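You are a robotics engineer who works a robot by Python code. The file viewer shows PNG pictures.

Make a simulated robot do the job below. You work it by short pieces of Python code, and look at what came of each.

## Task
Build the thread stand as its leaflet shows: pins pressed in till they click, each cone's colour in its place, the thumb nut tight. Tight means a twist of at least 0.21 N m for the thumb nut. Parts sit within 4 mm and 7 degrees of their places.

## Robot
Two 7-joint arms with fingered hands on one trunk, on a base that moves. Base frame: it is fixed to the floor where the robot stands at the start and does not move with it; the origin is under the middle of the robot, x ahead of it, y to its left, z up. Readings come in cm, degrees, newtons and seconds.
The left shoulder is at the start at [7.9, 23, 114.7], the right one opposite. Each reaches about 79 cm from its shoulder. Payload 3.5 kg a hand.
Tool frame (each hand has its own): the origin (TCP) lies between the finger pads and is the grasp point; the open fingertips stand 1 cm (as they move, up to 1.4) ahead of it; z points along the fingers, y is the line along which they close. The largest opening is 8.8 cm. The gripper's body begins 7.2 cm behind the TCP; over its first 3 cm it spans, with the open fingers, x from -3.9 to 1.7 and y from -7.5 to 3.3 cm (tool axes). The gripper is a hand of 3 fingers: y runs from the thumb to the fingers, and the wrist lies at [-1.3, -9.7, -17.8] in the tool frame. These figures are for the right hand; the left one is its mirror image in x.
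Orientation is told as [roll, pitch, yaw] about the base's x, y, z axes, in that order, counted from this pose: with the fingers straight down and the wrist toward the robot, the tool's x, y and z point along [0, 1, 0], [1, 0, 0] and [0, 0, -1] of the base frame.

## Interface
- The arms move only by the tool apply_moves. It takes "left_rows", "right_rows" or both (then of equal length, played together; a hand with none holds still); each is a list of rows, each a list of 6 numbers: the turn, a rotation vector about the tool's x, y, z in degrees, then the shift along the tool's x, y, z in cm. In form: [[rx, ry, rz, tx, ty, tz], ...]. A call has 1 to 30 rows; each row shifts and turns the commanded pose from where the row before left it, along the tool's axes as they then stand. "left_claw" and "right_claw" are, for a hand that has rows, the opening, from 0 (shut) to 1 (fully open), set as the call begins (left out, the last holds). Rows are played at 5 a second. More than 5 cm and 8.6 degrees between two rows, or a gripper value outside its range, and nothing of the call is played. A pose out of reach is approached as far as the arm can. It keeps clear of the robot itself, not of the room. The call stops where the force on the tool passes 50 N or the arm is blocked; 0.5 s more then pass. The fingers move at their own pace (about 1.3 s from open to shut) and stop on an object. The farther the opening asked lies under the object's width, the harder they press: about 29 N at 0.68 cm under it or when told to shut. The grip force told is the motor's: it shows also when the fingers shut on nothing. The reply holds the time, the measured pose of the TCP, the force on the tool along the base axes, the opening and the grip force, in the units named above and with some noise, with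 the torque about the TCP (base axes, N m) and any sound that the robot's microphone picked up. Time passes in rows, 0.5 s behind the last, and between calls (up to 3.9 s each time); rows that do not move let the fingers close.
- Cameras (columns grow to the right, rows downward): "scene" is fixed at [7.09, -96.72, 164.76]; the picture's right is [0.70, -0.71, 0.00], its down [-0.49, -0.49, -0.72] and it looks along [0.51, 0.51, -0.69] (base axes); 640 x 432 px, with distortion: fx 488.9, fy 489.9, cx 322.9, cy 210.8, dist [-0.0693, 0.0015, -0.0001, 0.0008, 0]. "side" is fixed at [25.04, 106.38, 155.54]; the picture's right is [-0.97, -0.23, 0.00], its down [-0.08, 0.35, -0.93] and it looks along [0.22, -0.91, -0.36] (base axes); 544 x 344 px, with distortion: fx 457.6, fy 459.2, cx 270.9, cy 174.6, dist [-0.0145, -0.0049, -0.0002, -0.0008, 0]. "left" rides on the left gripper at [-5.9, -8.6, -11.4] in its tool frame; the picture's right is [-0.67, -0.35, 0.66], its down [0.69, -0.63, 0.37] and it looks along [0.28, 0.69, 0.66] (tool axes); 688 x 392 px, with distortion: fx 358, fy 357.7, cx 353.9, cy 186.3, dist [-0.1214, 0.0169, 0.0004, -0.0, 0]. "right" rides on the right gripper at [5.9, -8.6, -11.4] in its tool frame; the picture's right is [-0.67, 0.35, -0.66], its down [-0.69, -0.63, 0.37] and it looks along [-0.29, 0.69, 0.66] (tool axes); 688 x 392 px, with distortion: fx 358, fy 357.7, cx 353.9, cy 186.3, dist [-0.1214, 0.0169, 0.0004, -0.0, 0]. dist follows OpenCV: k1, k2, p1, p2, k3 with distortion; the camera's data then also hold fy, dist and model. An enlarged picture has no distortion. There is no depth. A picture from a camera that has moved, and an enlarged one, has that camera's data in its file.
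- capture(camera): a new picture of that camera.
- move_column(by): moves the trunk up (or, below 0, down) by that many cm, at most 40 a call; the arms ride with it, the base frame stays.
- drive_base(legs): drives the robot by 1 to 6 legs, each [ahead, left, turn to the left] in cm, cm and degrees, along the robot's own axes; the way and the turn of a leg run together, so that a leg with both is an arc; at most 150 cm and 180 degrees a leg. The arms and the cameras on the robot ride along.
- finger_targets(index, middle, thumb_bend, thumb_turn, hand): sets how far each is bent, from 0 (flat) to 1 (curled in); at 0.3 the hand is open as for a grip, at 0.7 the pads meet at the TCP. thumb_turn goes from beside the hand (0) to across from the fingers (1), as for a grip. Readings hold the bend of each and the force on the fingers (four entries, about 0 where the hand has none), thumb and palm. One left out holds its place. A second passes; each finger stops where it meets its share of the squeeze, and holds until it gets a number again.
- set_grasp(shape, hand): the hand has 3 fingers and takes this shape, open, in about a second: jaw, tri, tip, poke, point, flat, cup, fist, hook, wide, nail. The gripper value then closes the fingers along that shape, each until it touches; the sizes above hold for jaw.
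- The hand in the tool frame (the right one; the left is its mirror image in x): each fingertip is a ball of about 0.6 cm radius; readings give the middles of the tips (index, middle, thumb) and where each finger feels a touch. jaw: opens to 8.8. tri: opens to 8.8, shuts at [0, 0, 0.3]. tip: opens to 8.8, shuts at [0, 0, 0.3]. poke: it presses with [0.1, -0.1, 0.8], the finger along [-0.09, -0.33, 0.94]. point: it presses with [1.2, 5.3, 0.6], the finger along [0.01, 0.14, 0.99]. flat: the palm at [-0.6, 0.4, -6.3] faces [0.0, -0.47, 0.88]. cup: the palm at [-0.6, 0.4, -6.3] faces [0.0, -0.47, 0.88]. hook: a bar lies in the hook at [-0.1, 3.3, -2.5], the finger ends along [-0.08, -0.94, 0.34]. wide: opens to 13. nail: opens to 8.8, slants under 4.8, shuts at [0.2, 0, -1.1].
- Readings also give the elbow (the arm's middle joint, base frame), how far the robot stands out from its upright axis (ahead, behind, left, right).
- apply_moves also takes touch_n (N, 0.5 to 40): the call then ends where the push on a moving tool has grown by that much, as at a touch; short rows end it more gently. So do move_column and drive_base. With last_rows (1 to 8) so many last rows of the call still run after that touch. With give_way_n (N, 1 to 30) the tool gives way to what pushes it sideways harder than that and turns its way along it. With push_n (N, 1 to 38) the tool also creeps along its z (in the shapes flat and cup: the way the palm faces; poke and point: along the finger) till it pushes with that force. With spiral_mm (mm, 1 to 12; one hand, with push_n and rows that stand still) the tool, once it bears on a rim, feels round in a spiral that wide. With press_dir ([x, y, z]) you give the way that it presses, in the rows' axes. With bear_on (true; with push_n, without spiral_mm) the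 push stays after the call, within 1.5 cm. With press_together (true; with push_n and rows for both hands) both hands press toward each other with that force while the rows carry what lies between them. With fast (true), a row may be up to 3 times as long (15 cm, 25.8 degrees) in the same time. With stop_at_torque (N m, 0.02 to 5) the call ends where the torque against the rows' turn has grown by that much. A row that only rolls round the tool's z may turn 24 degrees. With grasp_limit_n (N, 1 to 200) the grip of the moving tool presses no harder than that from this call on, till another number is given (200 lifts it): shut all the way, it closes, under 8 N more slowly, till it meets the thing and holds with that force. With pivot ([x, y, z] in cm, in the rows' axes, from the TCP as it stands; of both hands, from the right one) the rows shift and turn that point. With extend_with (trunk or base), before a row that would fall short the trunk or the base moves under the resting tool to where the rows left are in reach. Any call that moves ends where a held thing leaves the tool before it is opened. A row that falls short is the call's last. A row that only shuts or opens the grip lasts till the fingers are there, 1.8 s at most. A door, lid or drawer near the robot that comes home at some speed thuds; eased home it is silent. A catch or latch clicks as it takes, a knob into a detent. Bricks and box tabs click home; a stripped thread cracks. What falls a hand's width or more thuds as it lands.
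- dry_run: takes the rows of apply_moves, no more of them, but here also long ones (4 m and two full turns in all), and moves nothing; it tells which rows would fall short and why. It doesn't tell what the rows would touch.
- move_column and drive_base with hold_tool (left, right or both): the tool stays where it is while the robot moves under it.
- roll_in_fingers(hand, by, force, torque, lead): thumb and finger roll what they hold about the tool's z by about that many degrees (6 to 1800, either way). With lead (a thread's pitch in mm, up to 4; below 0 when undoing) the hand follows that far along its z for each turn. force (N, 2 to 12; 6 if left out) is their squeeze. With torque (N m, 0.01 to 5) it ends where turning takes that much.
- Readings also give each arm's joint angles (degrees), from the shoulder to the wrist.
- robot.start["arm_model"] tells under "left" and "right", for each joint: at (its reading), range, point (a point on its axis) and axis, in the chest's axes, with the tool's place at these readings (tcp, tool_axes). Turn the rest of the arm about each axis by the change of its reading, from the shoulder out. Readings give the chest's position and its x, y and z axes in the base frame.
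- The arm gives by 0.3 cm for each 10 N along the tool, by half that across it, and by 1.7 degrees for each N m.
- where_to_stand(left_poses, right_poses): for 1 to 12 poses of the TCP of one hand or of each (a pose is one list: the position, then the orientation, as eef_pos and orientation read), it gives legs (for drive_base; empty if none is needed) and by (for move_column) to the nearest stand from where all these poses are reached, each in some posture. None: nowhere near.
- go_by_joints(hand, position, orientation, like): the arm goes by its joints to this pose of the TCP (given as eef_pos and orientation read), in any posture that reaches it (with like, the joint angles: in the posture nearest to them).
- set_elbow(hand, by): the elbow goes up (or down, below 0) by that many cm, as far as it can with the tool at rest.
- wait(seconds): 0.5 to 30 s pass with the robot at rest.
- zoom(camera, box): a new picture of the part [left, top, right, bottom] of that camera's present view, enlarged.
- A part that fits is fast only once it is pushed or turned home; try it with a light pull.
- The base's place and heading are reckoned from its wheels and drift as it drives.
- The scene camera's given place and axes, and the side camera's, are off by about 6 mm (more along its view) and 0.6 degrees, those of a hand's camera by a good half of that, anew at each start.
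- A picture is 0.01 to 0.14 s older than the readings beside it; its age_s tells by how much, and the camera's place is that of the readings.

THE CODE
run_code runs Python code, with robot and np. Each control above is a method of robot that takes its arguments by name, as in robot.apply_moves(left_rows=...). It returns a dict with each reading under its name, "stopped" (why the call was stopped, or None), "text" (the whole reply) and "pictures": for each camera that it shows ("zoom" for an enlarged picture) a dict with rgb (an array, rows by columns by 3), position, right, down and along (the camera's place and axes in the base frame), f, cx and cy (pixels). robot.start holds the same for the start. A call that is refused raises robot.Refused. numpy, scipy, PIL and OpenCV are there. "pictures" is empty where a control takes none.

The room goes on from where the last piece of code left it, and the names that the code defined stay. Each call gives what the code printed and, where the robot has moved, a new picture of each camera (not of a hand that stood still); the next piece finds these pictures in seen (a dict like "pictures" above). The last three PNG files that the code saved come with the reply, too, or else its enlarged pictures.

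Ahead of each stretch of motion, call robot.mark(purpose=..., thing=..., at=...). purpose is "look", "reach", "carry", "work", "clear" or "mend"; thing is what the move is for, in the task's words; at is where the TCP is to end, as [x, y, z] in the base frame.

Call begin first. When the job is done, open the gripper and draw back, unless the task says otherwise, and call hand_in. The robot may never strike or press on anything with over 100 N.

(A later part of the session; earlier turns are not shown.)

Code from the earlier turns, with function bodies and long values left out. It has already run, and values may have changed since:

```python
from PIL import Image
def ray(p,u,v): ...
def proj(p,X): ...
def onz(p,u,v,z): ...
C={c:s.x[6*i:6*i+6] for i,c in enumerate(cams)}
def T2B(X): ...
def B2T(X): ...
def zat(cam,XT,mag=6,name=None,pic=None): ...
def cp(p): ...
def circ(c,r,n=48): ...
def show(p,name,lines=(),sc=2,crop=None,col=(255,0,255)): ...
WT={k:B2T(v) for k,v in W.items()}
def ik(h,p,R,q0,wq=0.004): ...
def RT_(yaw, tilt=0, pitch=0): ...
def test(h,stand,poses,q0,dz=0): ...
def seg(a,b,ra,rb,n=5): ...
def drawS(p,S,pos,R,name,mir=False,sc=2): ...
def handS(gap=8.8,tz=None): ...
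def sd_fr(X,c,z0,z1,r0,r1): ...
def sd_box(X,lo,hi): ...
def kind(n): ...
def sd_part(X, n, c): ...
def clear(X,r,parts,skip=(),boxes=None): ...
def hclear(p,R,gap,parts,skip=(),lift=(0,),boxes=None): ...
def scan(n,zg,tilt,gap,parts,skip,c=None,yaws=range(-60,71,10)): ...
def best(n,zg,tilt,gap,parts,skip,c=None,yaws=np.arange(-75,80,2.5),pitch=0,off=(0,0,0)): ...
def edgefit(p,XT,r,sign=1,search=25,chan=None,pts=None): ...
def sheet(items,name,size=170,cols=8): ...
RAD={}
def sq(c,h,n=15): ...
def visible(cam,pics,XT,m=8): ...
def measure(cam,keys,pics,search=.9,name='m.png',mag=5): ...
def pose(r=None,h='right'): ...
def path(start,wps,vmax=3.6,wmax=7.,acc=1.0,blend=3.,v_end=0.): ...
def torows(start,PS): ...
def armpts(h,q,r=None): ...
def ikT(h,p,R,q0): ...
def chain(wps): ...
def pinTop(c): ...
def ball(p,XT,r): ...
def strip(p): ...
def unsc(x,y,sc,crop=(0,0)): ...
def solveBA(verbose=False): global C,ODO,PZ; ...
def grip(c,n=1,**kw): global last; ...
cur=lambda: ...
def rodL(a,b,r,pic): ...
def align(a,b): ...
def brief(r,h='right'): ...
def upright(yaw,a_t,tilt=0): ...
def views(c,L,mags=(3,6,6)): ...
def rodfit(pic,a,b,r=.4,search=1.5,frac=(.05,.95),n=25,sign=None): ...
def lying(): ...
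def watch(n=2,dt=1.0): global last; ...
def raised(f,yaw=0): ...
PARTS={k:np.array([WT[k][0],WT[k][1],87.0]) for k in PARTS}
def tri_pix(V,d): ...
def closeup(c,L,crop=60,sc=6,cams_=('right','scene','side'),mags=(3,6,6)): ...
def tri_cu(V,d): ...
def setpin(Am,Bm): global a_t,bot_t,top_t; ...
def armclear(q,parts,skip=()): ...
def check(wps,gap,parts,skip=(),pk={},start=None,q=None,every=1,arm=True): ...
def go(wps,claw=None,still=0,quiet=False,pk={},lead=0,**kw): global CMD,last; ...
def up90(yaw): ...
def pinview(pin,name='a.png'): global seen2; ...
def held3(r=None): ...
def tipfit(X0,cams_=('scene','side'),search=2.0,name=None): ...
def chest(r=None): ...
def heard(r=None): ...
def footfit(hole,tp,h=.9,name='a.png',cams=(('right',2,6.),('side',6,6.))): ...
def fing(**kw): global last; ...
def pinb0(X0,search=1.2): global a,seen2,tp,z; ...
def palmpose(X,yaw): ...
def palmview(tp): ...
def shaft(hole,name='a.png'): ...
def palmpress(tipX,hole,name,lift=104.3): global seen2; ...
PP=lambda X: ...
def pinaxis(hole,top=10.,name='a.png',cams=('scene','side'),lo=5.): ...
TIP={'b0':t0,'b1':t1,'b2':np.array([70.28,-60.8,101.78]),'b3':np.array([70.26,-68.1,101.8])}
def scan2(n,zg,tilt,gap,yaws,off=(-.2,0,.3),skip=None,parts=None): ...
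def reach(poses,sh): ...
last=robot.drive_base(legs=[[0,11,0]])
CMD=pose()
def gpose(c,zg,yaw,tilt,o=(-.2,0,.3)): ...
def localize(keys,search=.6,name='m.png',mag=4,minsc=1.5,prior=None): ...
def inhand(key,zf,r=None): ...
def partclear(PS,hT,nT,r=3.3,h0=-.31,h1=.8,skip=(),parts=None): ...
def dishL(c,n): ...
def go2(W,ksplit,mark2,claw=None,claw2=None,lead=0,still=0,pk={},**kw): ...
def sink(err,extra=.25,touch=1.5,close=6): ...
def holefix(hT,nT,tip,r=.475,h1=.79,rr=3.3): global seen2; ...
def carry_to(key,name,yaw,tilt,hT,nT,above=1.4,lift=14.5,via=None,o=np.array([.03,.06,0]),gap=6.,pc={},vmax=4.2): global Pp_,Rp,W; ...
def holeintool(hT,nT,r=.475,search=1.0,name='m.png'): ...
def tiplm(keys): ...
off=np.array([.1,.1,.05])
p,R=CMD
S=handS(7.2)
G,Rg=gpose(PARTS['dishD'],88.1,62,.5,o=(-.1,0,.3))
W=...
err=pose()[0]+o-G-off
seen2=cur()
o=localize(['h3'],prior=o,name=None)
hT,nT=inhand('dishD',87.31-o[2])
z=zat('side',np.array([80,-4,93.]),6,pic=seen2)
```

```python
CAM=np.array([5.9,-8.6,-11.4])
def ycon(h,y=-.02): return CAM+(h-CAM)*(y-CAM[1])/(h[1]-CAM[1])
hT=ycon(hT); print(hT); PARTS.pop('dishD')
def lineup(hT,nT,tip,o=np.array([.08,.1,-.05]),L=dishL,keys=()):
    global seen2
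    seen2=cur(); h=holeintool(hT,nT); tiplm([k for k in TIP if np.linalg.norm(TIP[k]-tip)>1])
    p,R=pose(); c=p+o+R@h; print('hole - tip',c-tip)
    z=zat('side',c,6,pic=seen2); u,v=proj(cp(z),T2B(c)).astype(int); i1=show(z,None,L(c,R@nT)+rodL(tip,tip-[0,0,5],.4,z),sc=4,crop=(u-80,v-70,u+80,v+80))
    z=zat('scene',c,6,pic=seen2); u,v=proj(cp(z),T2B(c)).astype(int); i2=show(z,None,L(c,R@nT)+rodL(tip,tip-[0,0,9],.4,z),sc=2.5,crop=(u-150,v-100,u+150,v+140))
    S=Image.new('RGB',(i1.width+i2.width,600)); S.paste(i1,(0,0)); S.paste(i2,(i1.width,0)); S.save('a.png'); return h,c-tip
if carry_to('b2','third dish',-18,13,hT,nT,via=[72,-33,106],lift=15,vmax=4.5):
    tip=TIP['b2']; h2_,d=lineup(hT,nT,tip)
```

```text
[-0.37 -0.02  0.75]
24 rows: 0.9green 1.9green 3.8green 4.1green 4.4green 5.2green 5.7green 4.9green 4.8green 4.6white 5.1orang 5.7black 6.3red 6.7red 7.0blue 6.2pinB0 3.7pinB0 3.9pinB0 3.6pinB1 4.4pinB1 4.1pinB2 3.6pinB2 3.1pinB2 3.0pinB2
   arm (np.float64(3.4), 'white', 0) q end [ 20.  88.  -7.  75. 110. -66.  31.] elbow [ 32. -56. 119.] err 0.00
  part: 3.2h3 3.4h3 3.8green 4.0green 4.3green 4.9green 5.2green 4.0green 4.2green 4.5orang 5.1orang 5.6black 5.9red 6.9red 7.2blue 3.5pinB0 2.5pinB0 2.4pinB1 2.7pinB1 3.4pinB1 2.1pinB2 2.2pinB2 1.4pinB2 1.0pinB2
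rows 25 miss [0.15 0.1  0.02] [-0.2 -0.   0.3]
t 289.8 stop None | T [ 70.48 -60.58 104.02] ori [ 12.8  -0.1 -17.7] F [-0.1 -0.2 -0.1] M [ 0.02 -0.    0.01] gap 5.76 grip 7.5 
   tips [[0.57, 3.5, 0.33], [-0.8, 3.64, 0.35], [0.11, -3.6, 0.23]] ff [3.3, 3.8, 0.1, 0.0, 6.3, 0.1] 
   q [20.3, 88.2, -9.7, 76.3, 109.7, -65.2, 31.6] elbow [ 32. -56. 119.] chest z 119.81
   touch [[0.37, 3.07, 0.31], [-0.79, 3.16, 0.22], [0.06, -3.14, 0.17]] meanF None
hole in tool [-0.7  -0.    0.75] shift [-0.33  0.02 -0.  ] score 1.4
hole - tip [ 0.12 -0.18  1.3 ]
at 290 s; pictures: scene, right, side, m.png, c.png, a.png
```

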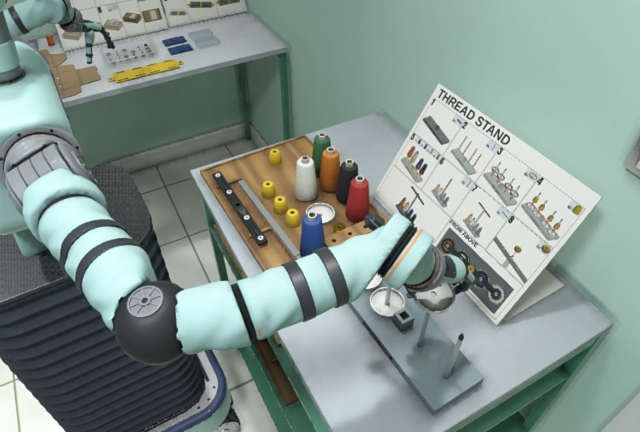

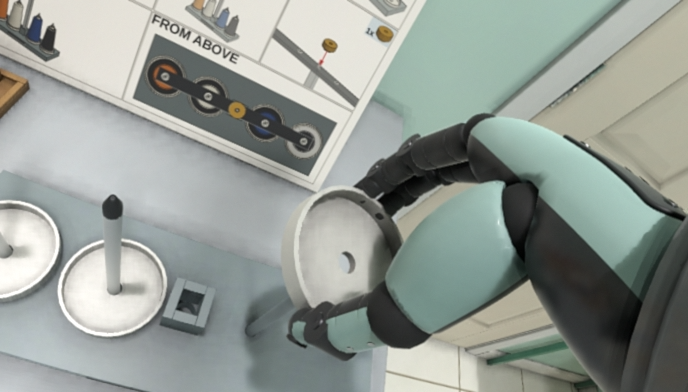

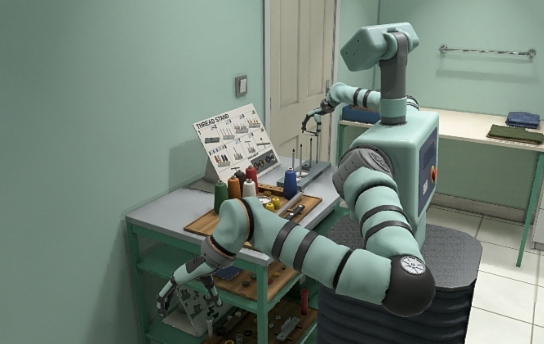

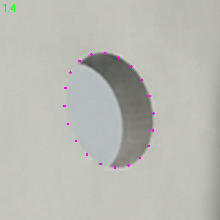

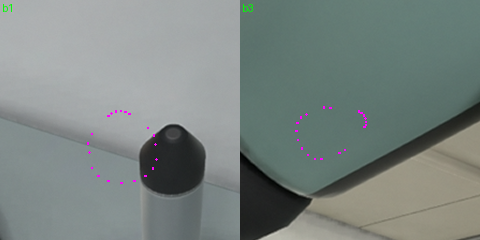

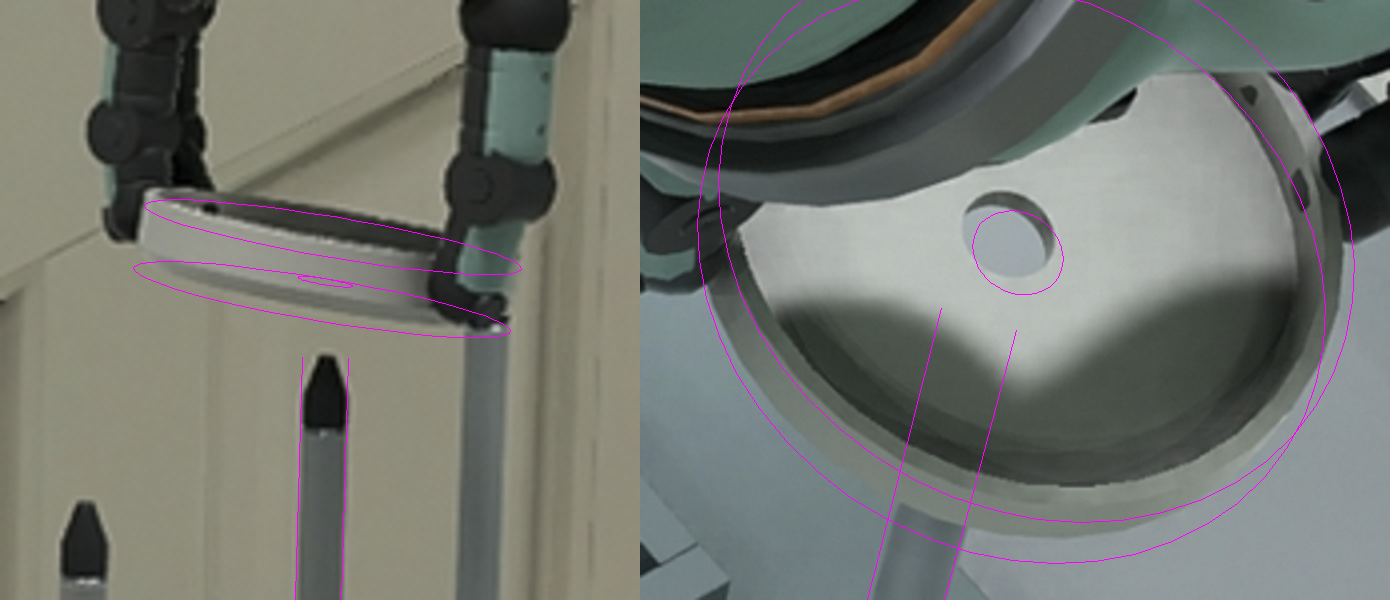

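```python
def thread(h,d,yaw,tilt2,zend,lean=(0,0),first=5.6,tn=3.5):
    """h: hole in the tool; d: hole minus tip; slide down the pin while leaning the hand to tilt2"""
    p,R=CMD; z0=pose()[0][2]; c=p+R@h-[d[0],d[1],0]; Rn=RT_(yaw,tilt2); P=lambda dz,R_,k=0:c+[lean[0]*k,lean[1]*k,-dz]-R_@h
    go([(P(d[2]-.75,R),R,.5,.2),(P(d[2]+.9,R),R,.4,.3),(P(d[2]+first-1.,Rn,.35),Rn,.5)],pk=dict(acc=.6,wmax=7,vmax=3.6),touch_n=tn)
    if last['stopped']: return False
    p,R=CMD; rest=101.8-(first-1.)-zend
    go([(p+[lean[0]*.6,lean[1]*.6,-rest+.8],R,.5,.3),(p+[lean[0]*.65,lean[1]*.65,-rest],R,.25)],pk=dict(acc=.6),touch_n=3)
    return True
thread(h2_,np.array([.1,-.065,1.58]),-18,20,89.45)
seen2=cur(); V=views(np.array([70.26,-60.82,93]),lambda z:dishL(np.array([70.26,-60.82,88.71]),[0,0,1]),mags=(1.2,6,6))
```

```text
rows 14 miss [0.09 0.12 0.02] [-0.  -0.1  0. ]
t 293.0 stop None | T [ 70.32 -60.58  97.9 ] ori [ 20.   -0.1 -18. ] F [-0.6 -0.1 -0.4] M [-0.01  0.02  0.02] gap 5.75 grip 6.8 
   tips [[0.57, 3.5, 0.33], [-1.05, 3.65, 0.39], [0.11, -3.6, 0.23]] ff [2.9, 3.6, 0.1, 0.0, 6.2, 0.0] 
   q [15.5, 80.4, -7.2, 71.6, 111.6, -59.2, 23.2] elbow [ 31. -56. 115.] chest z 119.81
   touch [[0.31, 3.17, 0.33], [-0.97, 3.24, 0.35], [0.0, -3.17, 0.27]] meanF None
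rows 18 miss [0.1  0.02 0.09] [-0.  -0.1  0. ]
t 297.1 stop None | T [ 70.35 -60.65  90.22] ori [ 20.   -0.1 -18. ] F [0.2 1.9 0.6] M [-0.01  0.02 -0.02] gap 5.76 grip 6.8 
   tips [[0.57, 3.5, 0.33], [-0.88, 3.58, 0.26], [-0.06, -3.57, 0.18]] ff [3.2, 3.4, 0.0, 0.0, 6.6, 0.1] 
   q [15.9, 71.5, -9.2, 65.8, 106.6, -53.9, 15.4] elbow [ 32. -55. 110.] chest z 119.81
   touch [[0.39, 3.07, 0.3], [-0.85, 3.19, 0.29], [0.0, -3.16, 0.22]] meanF None
at 297 s; pictures: scene, right, side, a.png, b.png, c.png
```

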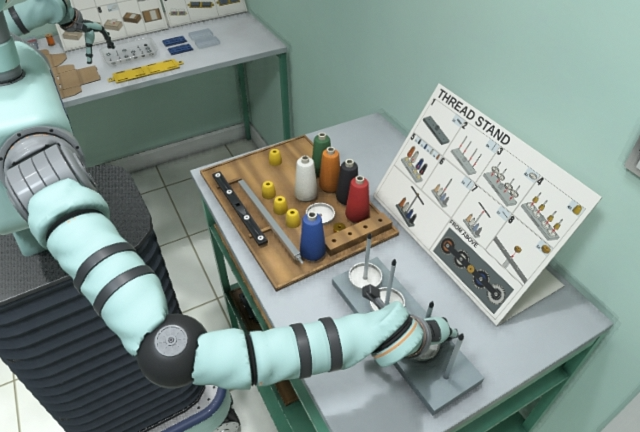

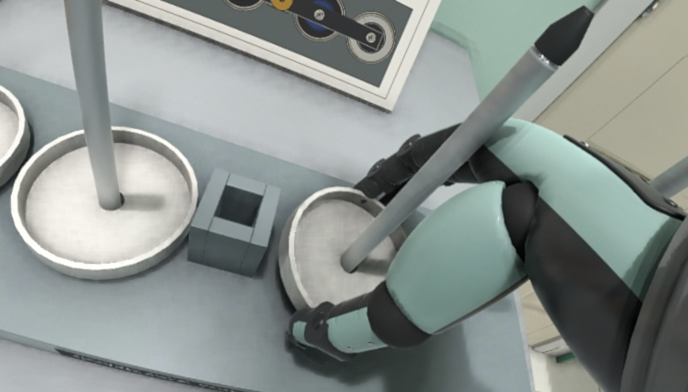

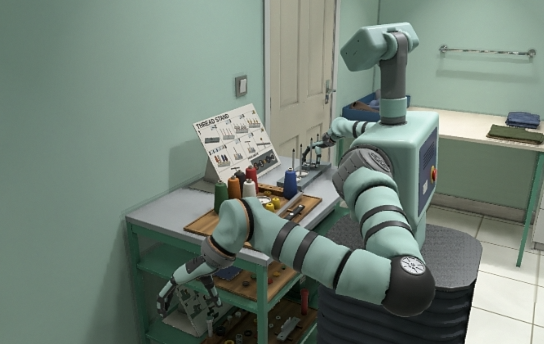

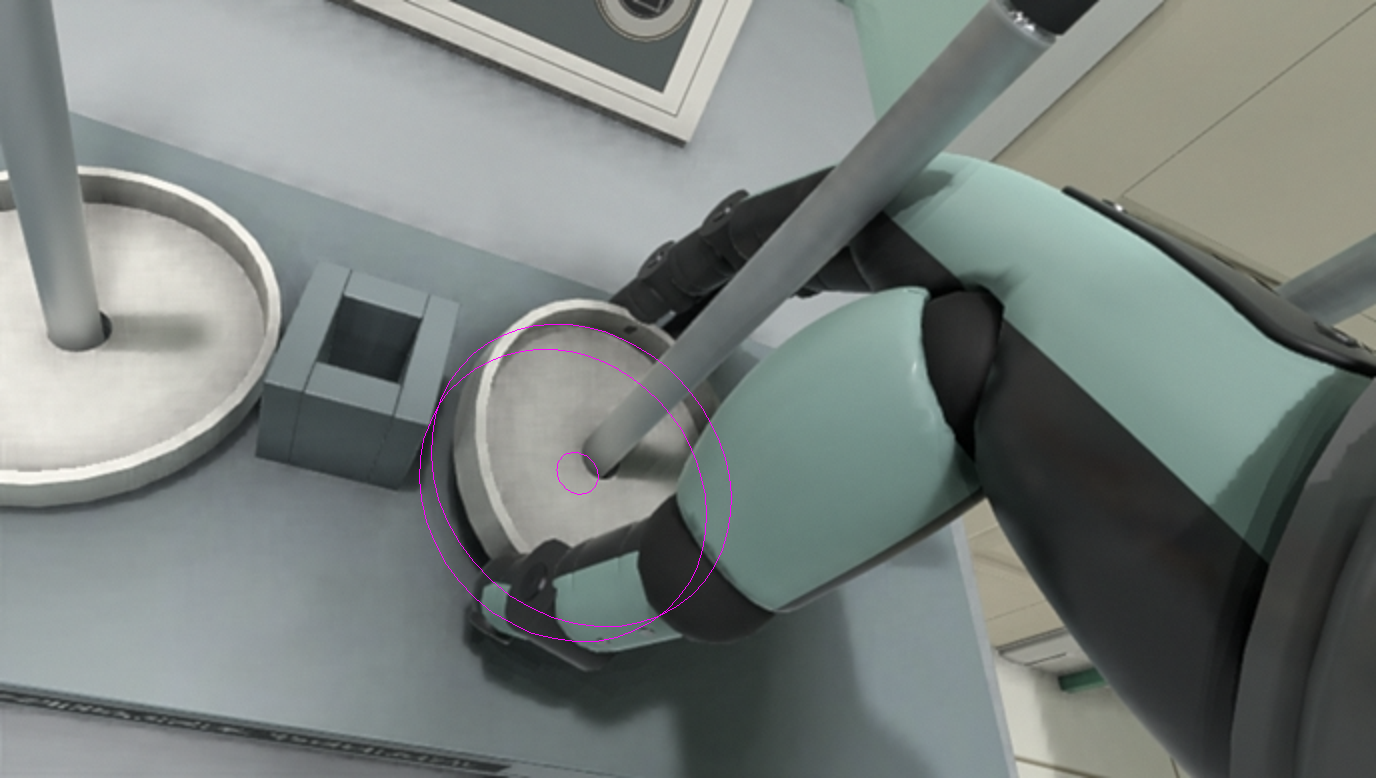

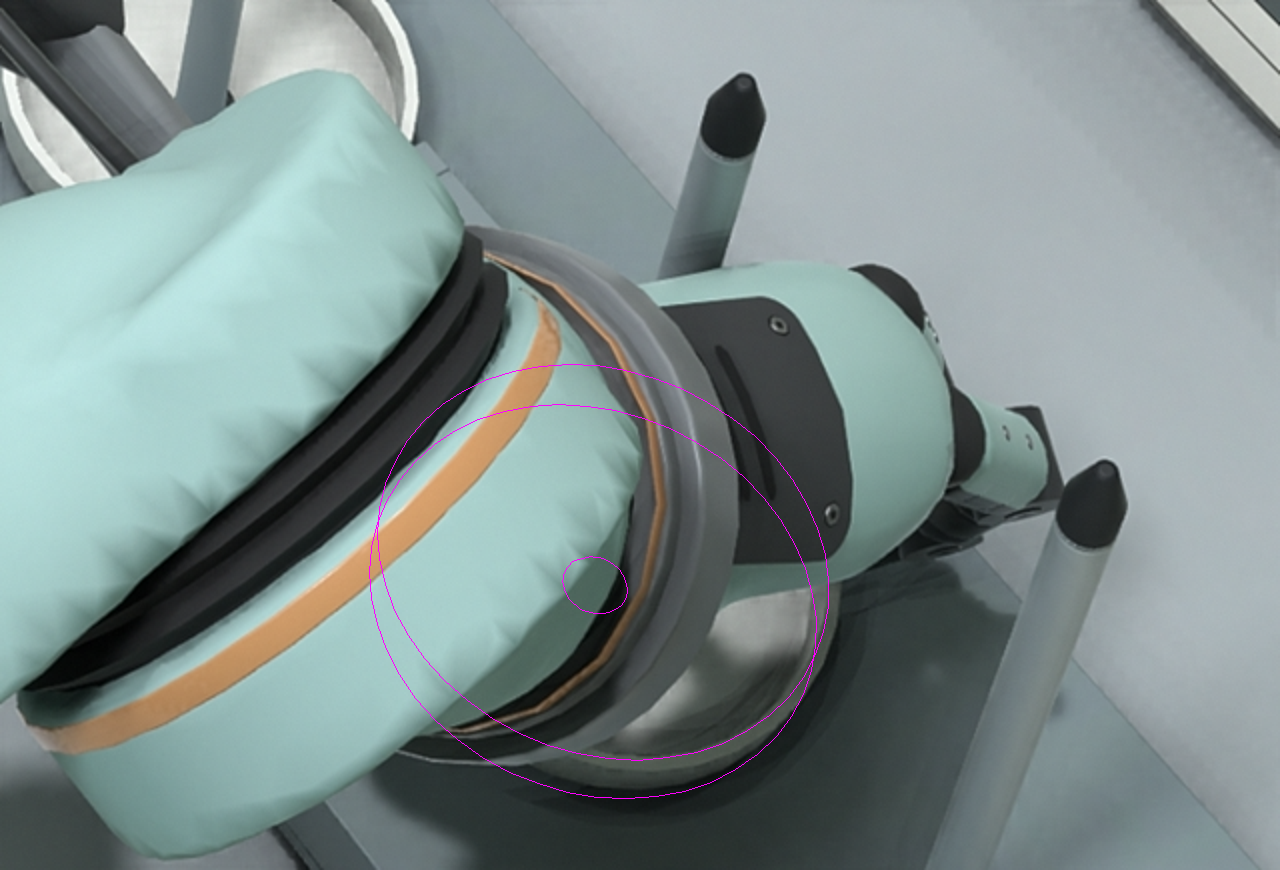

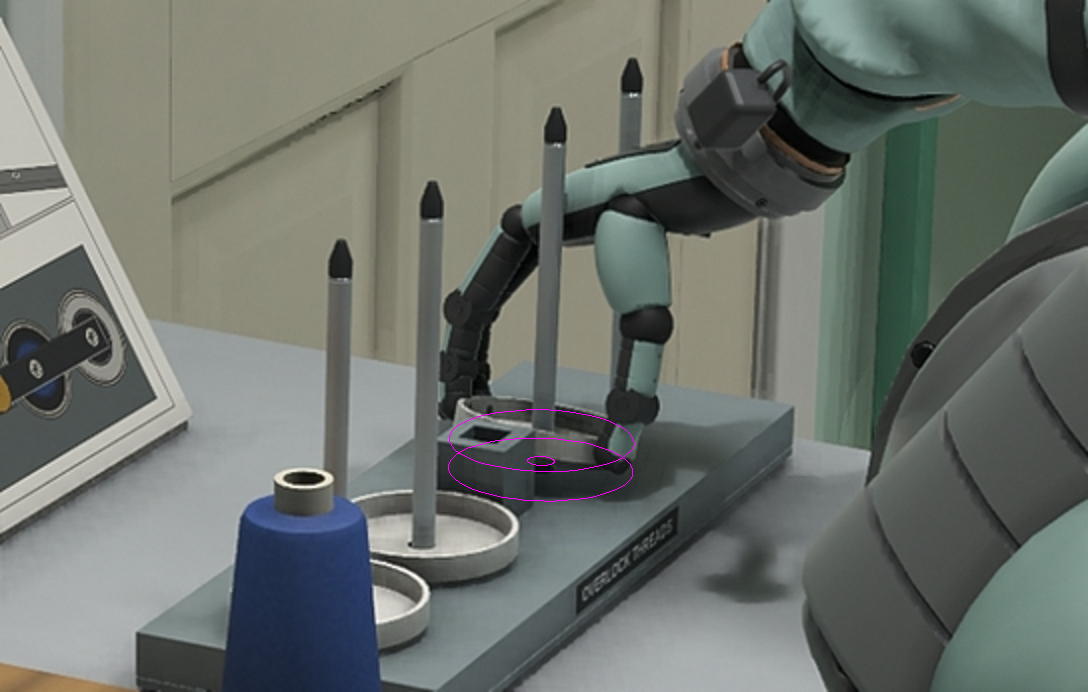

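```python
PARTS['dish2']=np.array([70.26,-60.82,88.4])
p,R=CMD
robot.mark(purpose='clear',thing='third dish',at=list(T2B(p+[0,0,14])))
grip(7.3/8.8,n=1)
for tl in (6,8,10): scan2('dishA',88.1,tl,7.3,range(42,57,2),off=(-.05,0,.3))
G,Rg=gpose(PARTS['dishA'],88.1,48,8,o=(-.05,0,.3))
S=handS(7.3)
for l in (0,1,2,3,4,6,8,10,12): print(l,hclear(G+off+[0,0,l],Rg,7.3,PARTS,('dishA',)))
W=[(p+[-.08,-.25,5],R,2.2,2),(p+[-.08,-.25,14.6],R,3.,2.5),(np.array([71.5,-38,105.]),RT_(25,12),None,5),(G+[0,0,14.5],Rg,None,2),(G+[0,0,11.],Rg,2.5)]
PS,_=check(W,7.3,PARTS,start=CMD,pk=dict(vmax=4.3,acc=1.),skip=('dish2',))
check([(G,Rg)],7.3,PARTS,start=W[-1][:2],q=_,skip=('dishA',))
chain([w[:2] for w in W]+[(G,Rg)])
```

```text
t 298.2 stop None | T [ 70.55 -60.81  90.18] ori [ 20.   -0.1 -18. ] F [-0.7  0.3 -0.3] M [-0.04 -0.01 -0.04] gap 7.24 grip 0.0 
   tips [[0.49, 4.24, 0.31], [-0.96, 4.21, 0.36], [-0.06, -4.35, 0.24]] ff [0.0, 0.0, 0.0, 0.0, 0.0, 0.1] 
   q [15.9, 71.5, -9.1, 65.7, 106.6, -54.0, 15.3] elbow [ 32. -55. 110.] chest z 119.81
   touch None meanF [0.16 0.56 0.24]
dishA tilt 6 gap 7.3 42:0.39black 44:0.49black 46:0.61black 48:0.73black 50:0.70white 52:0.56white 54:0.43white 56:0.30white
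dishA tilt 8 gap 7.3 42:0.28black 44:0.38black 46:0.49black 48:0.61black 50:0.75black 52:0.61white 54:0.47white 56:0.34white
dishA tilt 10 gap 7.3 42:0.18black 44:0.28black 46:0.38black 48:0.50black 50:0.63black 52:0.65white 54:0.52white 56:0.38white
0 (np.float64(0.6146090880683995), 'black')
1 (np.float64(0.709754719136361), 'black')
2 (np.float64(0.804900350204322), 'black')
3 (np.float64(0.9000459812722835), 'black')
4 (np.float64(0.9951916123402446), 'black')
6 (np.float64(1.1829030036741122), 'black')
8 (np.float64(1.6508319843929702), 'white')
10 (np.float64(2.0215969169438197), 'white')
12 (np.float64(2.9621250352248527), 'white')
20 rows: 0.6pinB2 0.7pinB2 0.8pinB2 1.7pinB2 2.7pinB2 3.3pinB2 3.5pinB2 4.5pinB2 4.1pinB1 3.5pinB1 4.3pinB0 3.1pinB0 3.9pinB0 6.3pinB0 5.3blue 4.8blue 5.1black 3.9white 2.7white 2.4white
   arm (np.float64(8.1), 'pinB3', 0) q end [ 47.  54. -27.  97. 106. -86.  17.] elbow [ 45. -47. 109.] err 0.00
7 rows: 2.1white 1.8white 1.4black 1.1black 0.9black 0.7black 0.7black
   arm (np.float64(2.4), 'blue', 6) q end [ 37.  46. -29.  90.  95. -76.   4.] elbow [ 43. -45. 103.] err 0.00
every row is in reach
at 298 s; pictures: scene, right, side
```

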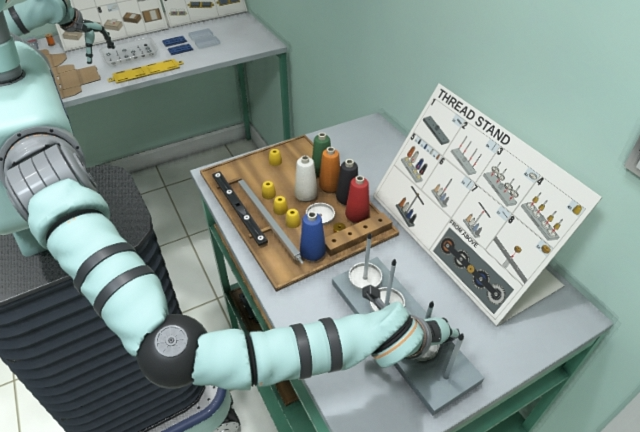

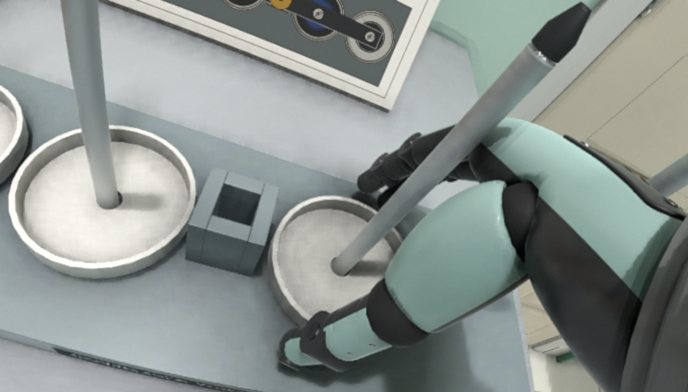

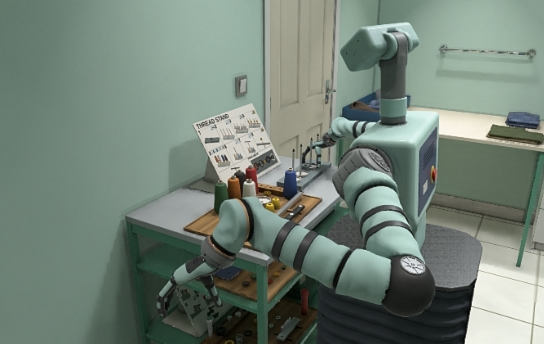

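```python
off=np.array([.1,.15,.08])
G,Rg=gpose(PARTS['dishA'],88.1,49.5,7,o=(-.05,0,.3))
W=[(p+[-.08,-.25,5],R,2.2,2),(p+[-.08,-.25,14.6],R,3.,2.5),(np.array([71.5,-38,105.]),RT_(25,12),None,5),(G+[0,0,14.5],Rg,None,2),(G+[0,0,6.],Rg,2.)]
robot.mark(purpose='reach',thing='fourth dish',at=list(T2B(G)))
go(W,pk=dict(vmax=4.3,acc=1.),still=1)
o=localize(['dishA','h0','h1','h2','h3','white','orange'],prior=off)
seen2=cur(); err=pose()[0]+o-G-off; print(err)
```

```text
rows 24 miss [ 0.09  0.01 -0.06] [-0.3  0.1 -0.2]
t 303.7 stop None | T [ 72.36 -22.63  93.96] ori [ 6.9  0.3 49.3] F [0.1 0.7 0.4] M [0.   0.02 0.01] gap 7.24 grip 0.0 
   tips [[0.49, 4.24, 0.31], [-0.96, 4.21, 0.36], [-0.06, -4.35, 0.24]] ff [0.1, 0.0, 0.1, 0.1, 0.0, 0.0] 
   q [43.4, 52.9, -30.9, 95.5, 101.1, -78.9, 10.4] elbow [ 44. -47. 107.] chest z 119.92
   touch None meanF None
dishA [-0.11  0.16]; h0 [-0.17  0.14]; h1 [-0.17  0.08]; h2 [-0.16  0.02]; white [-0.04  0.03]; orange [-0.01  0.07]; 
  true-reported [ 0.15  0.15 -0.04 -0.03 -0.05  0.02] sd [0.02 0.02 0.03] res 0.3
[0.14 0.01 5.82]
at 304 s; pictures: scene, right, side, m.png
```

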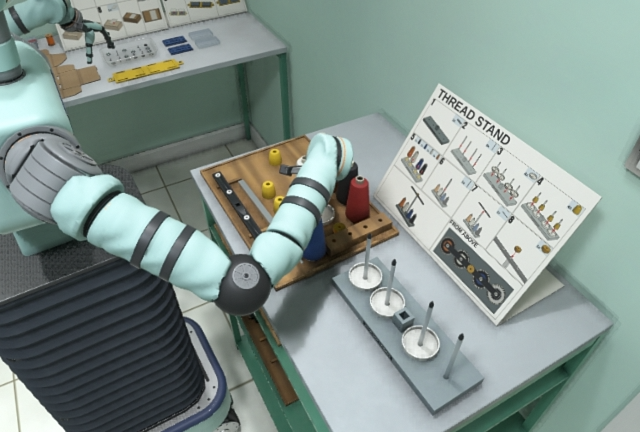

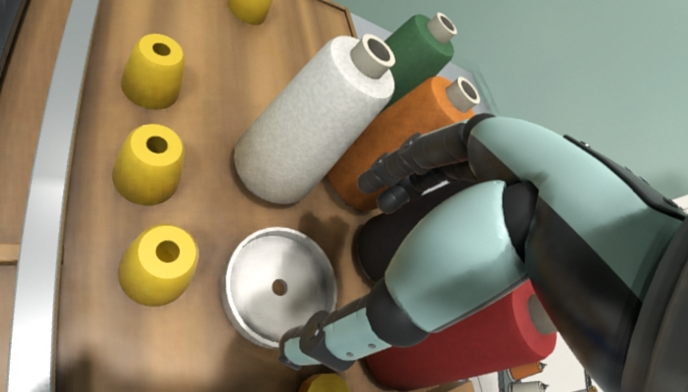

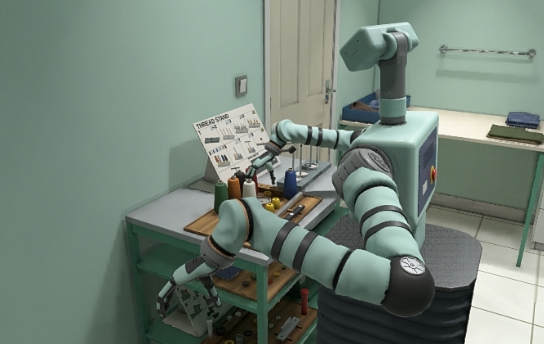

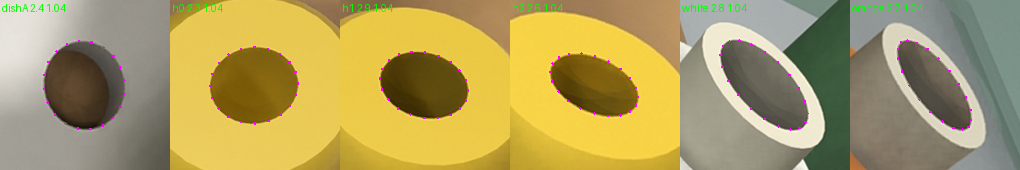

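```python
p,R=CMD; c=p-[.07,0,0]
go([(c+[0,0,-5.1],R,.5,.3),(c+[0,0,-5.82-.1],R,.2)],pk=dict(acc=.4),touch_n=1.5)
o=localize(['dishA','h0','h1','h2','h3','white','orange'],prior=o,name=None); err=pose()[0]+o-G-off; print(err)
if err[2]<.3 and np.linalg.norm(err[:2])<.45:
    grip(0,n=2,grasp_limit_n=7)
    hT,nT=inhand('dishA',87.31-o[2]); hT=ycon(hT); print(hT)
```

```text
rows 15 miss [0.05 0.   0.11] [-0.1  0.  -0.1]
t 307.2 stop None | T [ 72.26 -22.64  88.2 ] ori [ 6.9  0.2 49.3] F [-0.5  0.3 -0.4] M [-0.   -0.02 -0.01] gap 7.24 grip 0.0 
   tips [[0.49, 4.24, 0.31], [-0.96, 4.21, 0.36], [-0.06, -4.35, 0.24]] ff [0.1, 0.1, 0.1, 0.0, 0.0, 0.0] 
   q [38.8, 48.6, -32.0, 90.9, 95.6, -73.3, 3.2] elbow [ 43. -46. 104.] chest z 119.92
   touch None meanF None
dishA [-0.04  0.3 ]; h0 [-0.04  0.29]; h1 [-0.05  0.28]; orange [-0.06  0.31]; 
  true-reported [ 0.02  0.25  0.14  0.04 -0.1   0.01] sd [0.02 0.03 0.03] res 0.2
[-0.08  0.11  0.24]
t 308.4 stop None | T [ 72.27 -22.63  88.2 ] ori [ 6.9  0.2 49.3] F [ 0.3 -0.6  0.3] M [-0.01 -0.02  0.02] gap 5.8 grip 7.6 
   tips [[0.51, 3.59, 0.3], [-1.0, 3.53, 0.3], [0.02, -3.61, 0.2]] ff [4.6, 2.5, 0.0, 0.0, 7.0, 0.1] 
   q [38.8, 48.6, -32.0, 90.8, 95.6, -73.3, 3.1] elbow [ 43. -46. 104.] chest z 119.92
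   touch [[0.65, 3.13, 0.29], [-0.96, 3.13, 0.32], [-0.03, -3.23, 0.22]] meanF [ 0.06 -0.05  0.1 ]
hole in tool [-0.27 -0.19  1.01] score 1.7
[-0.39 -0.02  1.26]
at 308 s; pictures: scene, right, side, b.png
```

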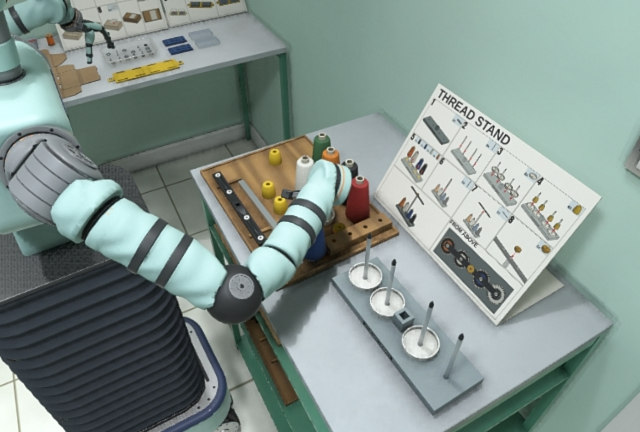

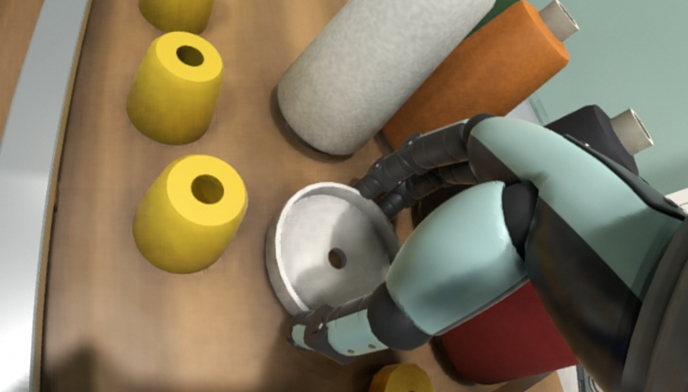

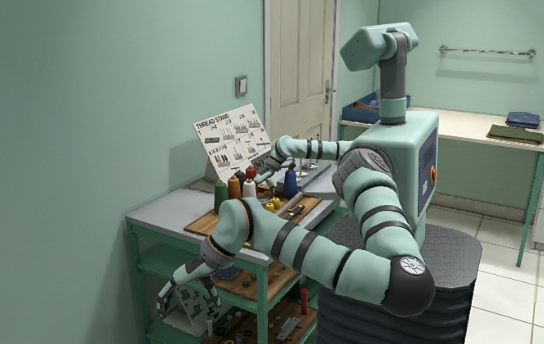

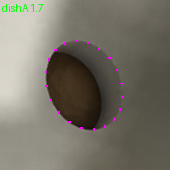

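```python
p,R=pose()
for i in range(2):
    pic=robot.capture(camera='right')['pictures']['right']; pic['cam']='right'
    print('raw',R.T@(B2T(pic['position'])-p),R.T@B2T(pic['along']),'corr',R.T@(B2T(cp(pic)['position'])-p),R.T@B2T(cp(pic)['along']))
    z=zat('right',WT['dishA'],4,pic={'right':pic}); print('zoom',R.T@(B2T(z['position'])-p))
    o_,dr=ray(cp(pic),337,258); dr=R.T@B2T(dr); print(dr/dr[2])
print(C['right'])
z=zat('right',WT['dishA']+[0,0,.5],1.8,pic={'right':pic}); c=p+R@hT; show(z,'a.png',dishL(c,R@nT)+[ball(z,p+R@np.array(t),.45) for t in last['right_fingertips']])
```

```text
raw [  5.75  -8.66 -11.2 ] [-0.28  0.69  0.66] corr [  5.87  -8.7  -10.91] [-0.29  0.69  0.66]
zoom [  5.75  -8.66 -11.2 ]
[-0.51  0.71  1.  ]
raw [  5.75  -8.66 -11.2 ] [-0.28  0.69  0.66] corr [  5.87  -8.7  -10.91] [-0.29  0.69  0.66]
zoom [  5.75  -8.66 -11.2 ]
[-0.51  0.71  1.  ]
[-0.28  0.05  0.13 -0.15 -0.06 -0.46]
at 308 s; pictures: a.png
```

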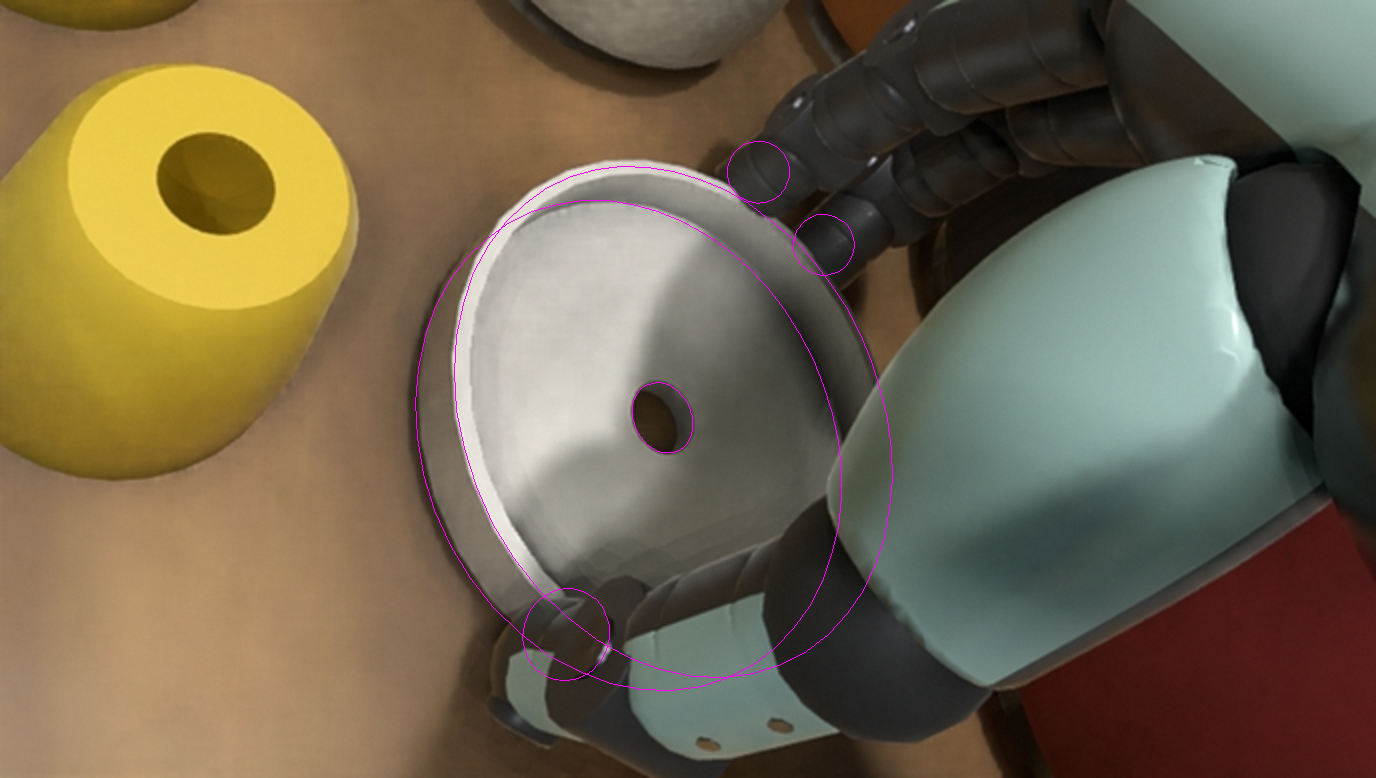

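```python
def cpose(pic=None):
    """the TCP's pose from the hand camera's own data"""
    pic=pic or robot.capture(camera='right')['pictures']['right']; p,R=pose()
    return B2T(pic['position'])-R@CAM,R
def inhand(key,zf,r=None):
    pics={'right':robot.capture(camera='right')['pictures']['right']}; X=WT[key].copy()
    pz=zat('right',X,4,pic=pics); q=cp(pz); dep=(T2B(X)-q['position'])@q['along']
    uv,d,s,sc_,E=edgefit(pz,X,r or RAD[key][0],1,.7*pz['f']/dep); sheet([(pz,uv,E,'%s %.1f'%(key,s))],'b.png')
    Xs=B2T(onz(q,*uv,zf)); p,R=cpose(pics['right']); h=R.T@(Xs-p); print('hole in tool',h,'score',round(s,1)); return h,R.T@np.array([0,0,1.])
def holeintool(hT,nT,r=.475,search=1.0,name='m.png'):
    p,R=cpose(seen2['right']); c=p+R@hT; n=R@nT; A=align([0,0,1],n); E=circ([0,0,0],r,60)@A.T
    z=zat('right',c,3,pic=seen2); q=cp(z); dep=(T2B(c)-q['position'])@q['along']
    uv,d,s,sc_,EE=edgefit(z,c,r,1,search*z['f']/dep,pts=E+c,chan=[1.5,0,-.5])
    o_,dr=ray(q,*uv); o_=B2T(o_); dr=B2T(dr); X=o_+dr*((c-o_)@n)/(dr@n); h=R.T@(X-p)
    sheet([(z,uv,EE,'%.1f'%s)],name,220); print('hole in tool',h,'shift',R.T@(X-c),'score',round(s,1)); return h
def lineup(hT,nT,tip,o=np.array([.08,.15,.05]),L=dishL,r=.475):
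    global seen2
    seen2=cur(); h=holeintool(hT,nT,r); tiplm([k for k in TIP if np.linalg.norm(TIP[k]-tip)>1])
    p,R=cpose(seen2['right']); c=p+o+R@h; print('camera TCP - read TCP',p-pose()[0],'hole - tip',c-tip)
    z=zat('side',c,6,pic=seen2); u,v=proj(cp(z),T2B(c)).astype(int); i1=show(z,None,L(c,R@nT)+rodL(tip,tip-[0,0,5],.4,z),sc=4,crop=(u-80,v-50,u+80,v+100))
    z=zat('scene',c,6,pic=seen2); u,v=proj(cp(z),T2B(c)).astype(int); i2=show(z,None,L(c,R@nT)+rodL(tip,tip-[0,0,9],.4,z),sc=2.5,crop=(u-150,v-100,u+150,v+140))
    S=Image.new('RGB',(i1.width+i2.width,600)); S.paste(i1,(0,0)); S.paste(i2,(i1.width,0)); S.save('a.png'); return h,c-tip
hT,nT=inhand('dishA',87.31-.1); PARTS.pop('dishA')
if carry_to('b3','fourth dish',-18,15,hT,nT,via=[71,-42,106],lift=15,vmax=4.5,o=np.array([.1,.2,.1])):
    tip=TIP['b3']; h2_,d=lineup(hT,nT,tip)
```

```text
hole in tool [-0.1  -0.16  0.77] score 1.7
22 rows: 1.1black 1.2black 1.4black 1.8white 2.4white 4.1white 5.7black 5.7blue 5.2blue 5.8blue 7.1blue 5.2pinB0 3.8pinB0 3.8pinB0 3.9pinB1 4.3pinB1 4.2pinB2 3.8pinB2 3.8pinB3 3.5pinB3 3.2pinB3 2.8pinB3
   arm (np.float64(3.3), 'blue', 0) q end [ 34.  78.  -5.  48. 111. -79.  13.] elbow [ 36. -54. 117.] err 0.00
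  part: 1.4h0 1.6h0 2.2white 2.5white 2.8white 4.1white 5.4red 5.6red 5.3blue 5.5blue 5.4pinB0 3.1pinB0 2.5pinB0 3.0pinB0 2.7pinB1 3.1pinB1 2.4pinB2 2.8pinB2 2.3pinB3 2.3pinB3 1.4pinB3 1.2pinB3
rows 23 miss [ 1.87 39.91  0.01] [-6.4 -1.8 54.3]
t 310.9 stop stopped in row 11 (right hand): the held thing left the tool; the commanded pose is now the measured one | T [ 72.15 -28.54 103.88] ori [ 8.6 -0.7 36.4] F [-0.6  0.6 -0.4] M [-0.01 -0.02  0.02] gap 3.37 grip 0.1 
   tips [[0.51, 2.12, 0.23], [-0.94, 2.43, 0.34], [0.03, -2.2, 0.12]] ff [0.0, 0.1, 0.0, 0.1, 0.0, 0.0] 
   q [46.3, 67.5, -25.5, 101.0, 110.5, -81.4, 24.5] elbow [ 42. -51. 114.] chest z 119.75
   >> heard: thud
   >> stopped in row 11 (right hand): the held thing left the tool; the commanded pose is now the measured one
   touch None meanF None
hole in tool [-0.79 -0.6   0.69] shift [-0.69 -0.45 -0.08] score 1.0
Traceback (most recent call last):
  File "code171", line 26, in <module>
    tip=TIP['b3']; h2_,d=lineup(hT,nT,tip)
                         ~~~~~~^^^^^^^^^^^
  File "code171", line 19, in lineup
    seen2=cur(); h=holeintool(hT,nT,r); tiplm([k for k in TIP if np.linalg.norm(TIP[k]-tip)>1])
                                        ~~~~~^^^^^^^^^^^^^^^^^^^^^^^^^^^^^^^^^^^^^^^^^^^^^^^^^^
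  File "code159", line 17, in tiplm
    sheet(out,'c.png',240)
    ~~~~~^^^^^^^^^^^^^^^^^
  File "code20", line 25, in sheet
    S.save(name)
    ~~~~~~^^^^^^
ValueError: cannot write empty image
at 312 s; pictures: scene, right, side, b.png, m.png
```

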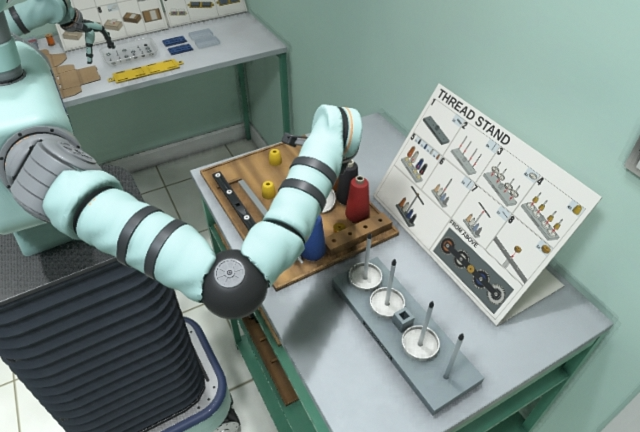

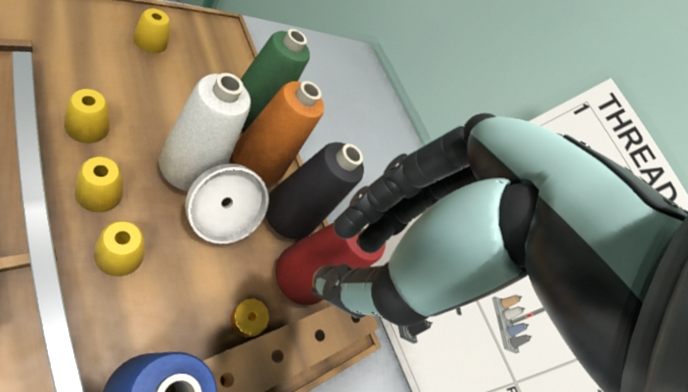

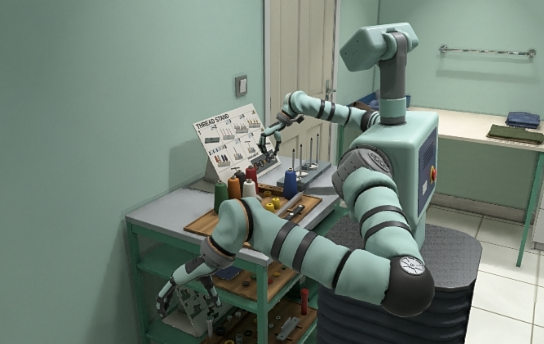

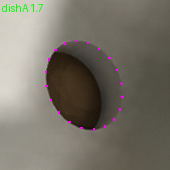

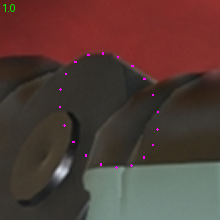

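```python
seen2=cur(); c=np.array([74,-20,89.])
o=localize(['h0','h1','h2','h3','green','orange','black','nut','white'],name=None,search=.9)
for cam,m,nm in [('right',3,'a.png'),('scene',6,'b.png'),('side',6,'c.png')]:
    z=zat(cam,c,m,pic=seen2); show(z,nm,[circ(WT[k],.87) for k in ('white','orange','black','red')]+[circ([*WT[k][:2],87.7],2.8) for k in ('white',)]); globals()['z_'+cam]=z
```

```text
h0 [-0.11  0.06]; h1 [-0.13  0.04]; h2 [-0.14  0.  ]; h3 [-0.15 -0.05]; green [-0.08 -0.05]; orange [-0.06 -0.01]; black [-0.05  0.  ]; white [-0.1  -0.03]; 
  true-reported [ 0.1   0.04 -0.04 -0.02  0.04 -0.1 ] sd [0.04 0.03 0.04] res 0.7
at 312 s; pictures: a.png, b.png, c.png
```

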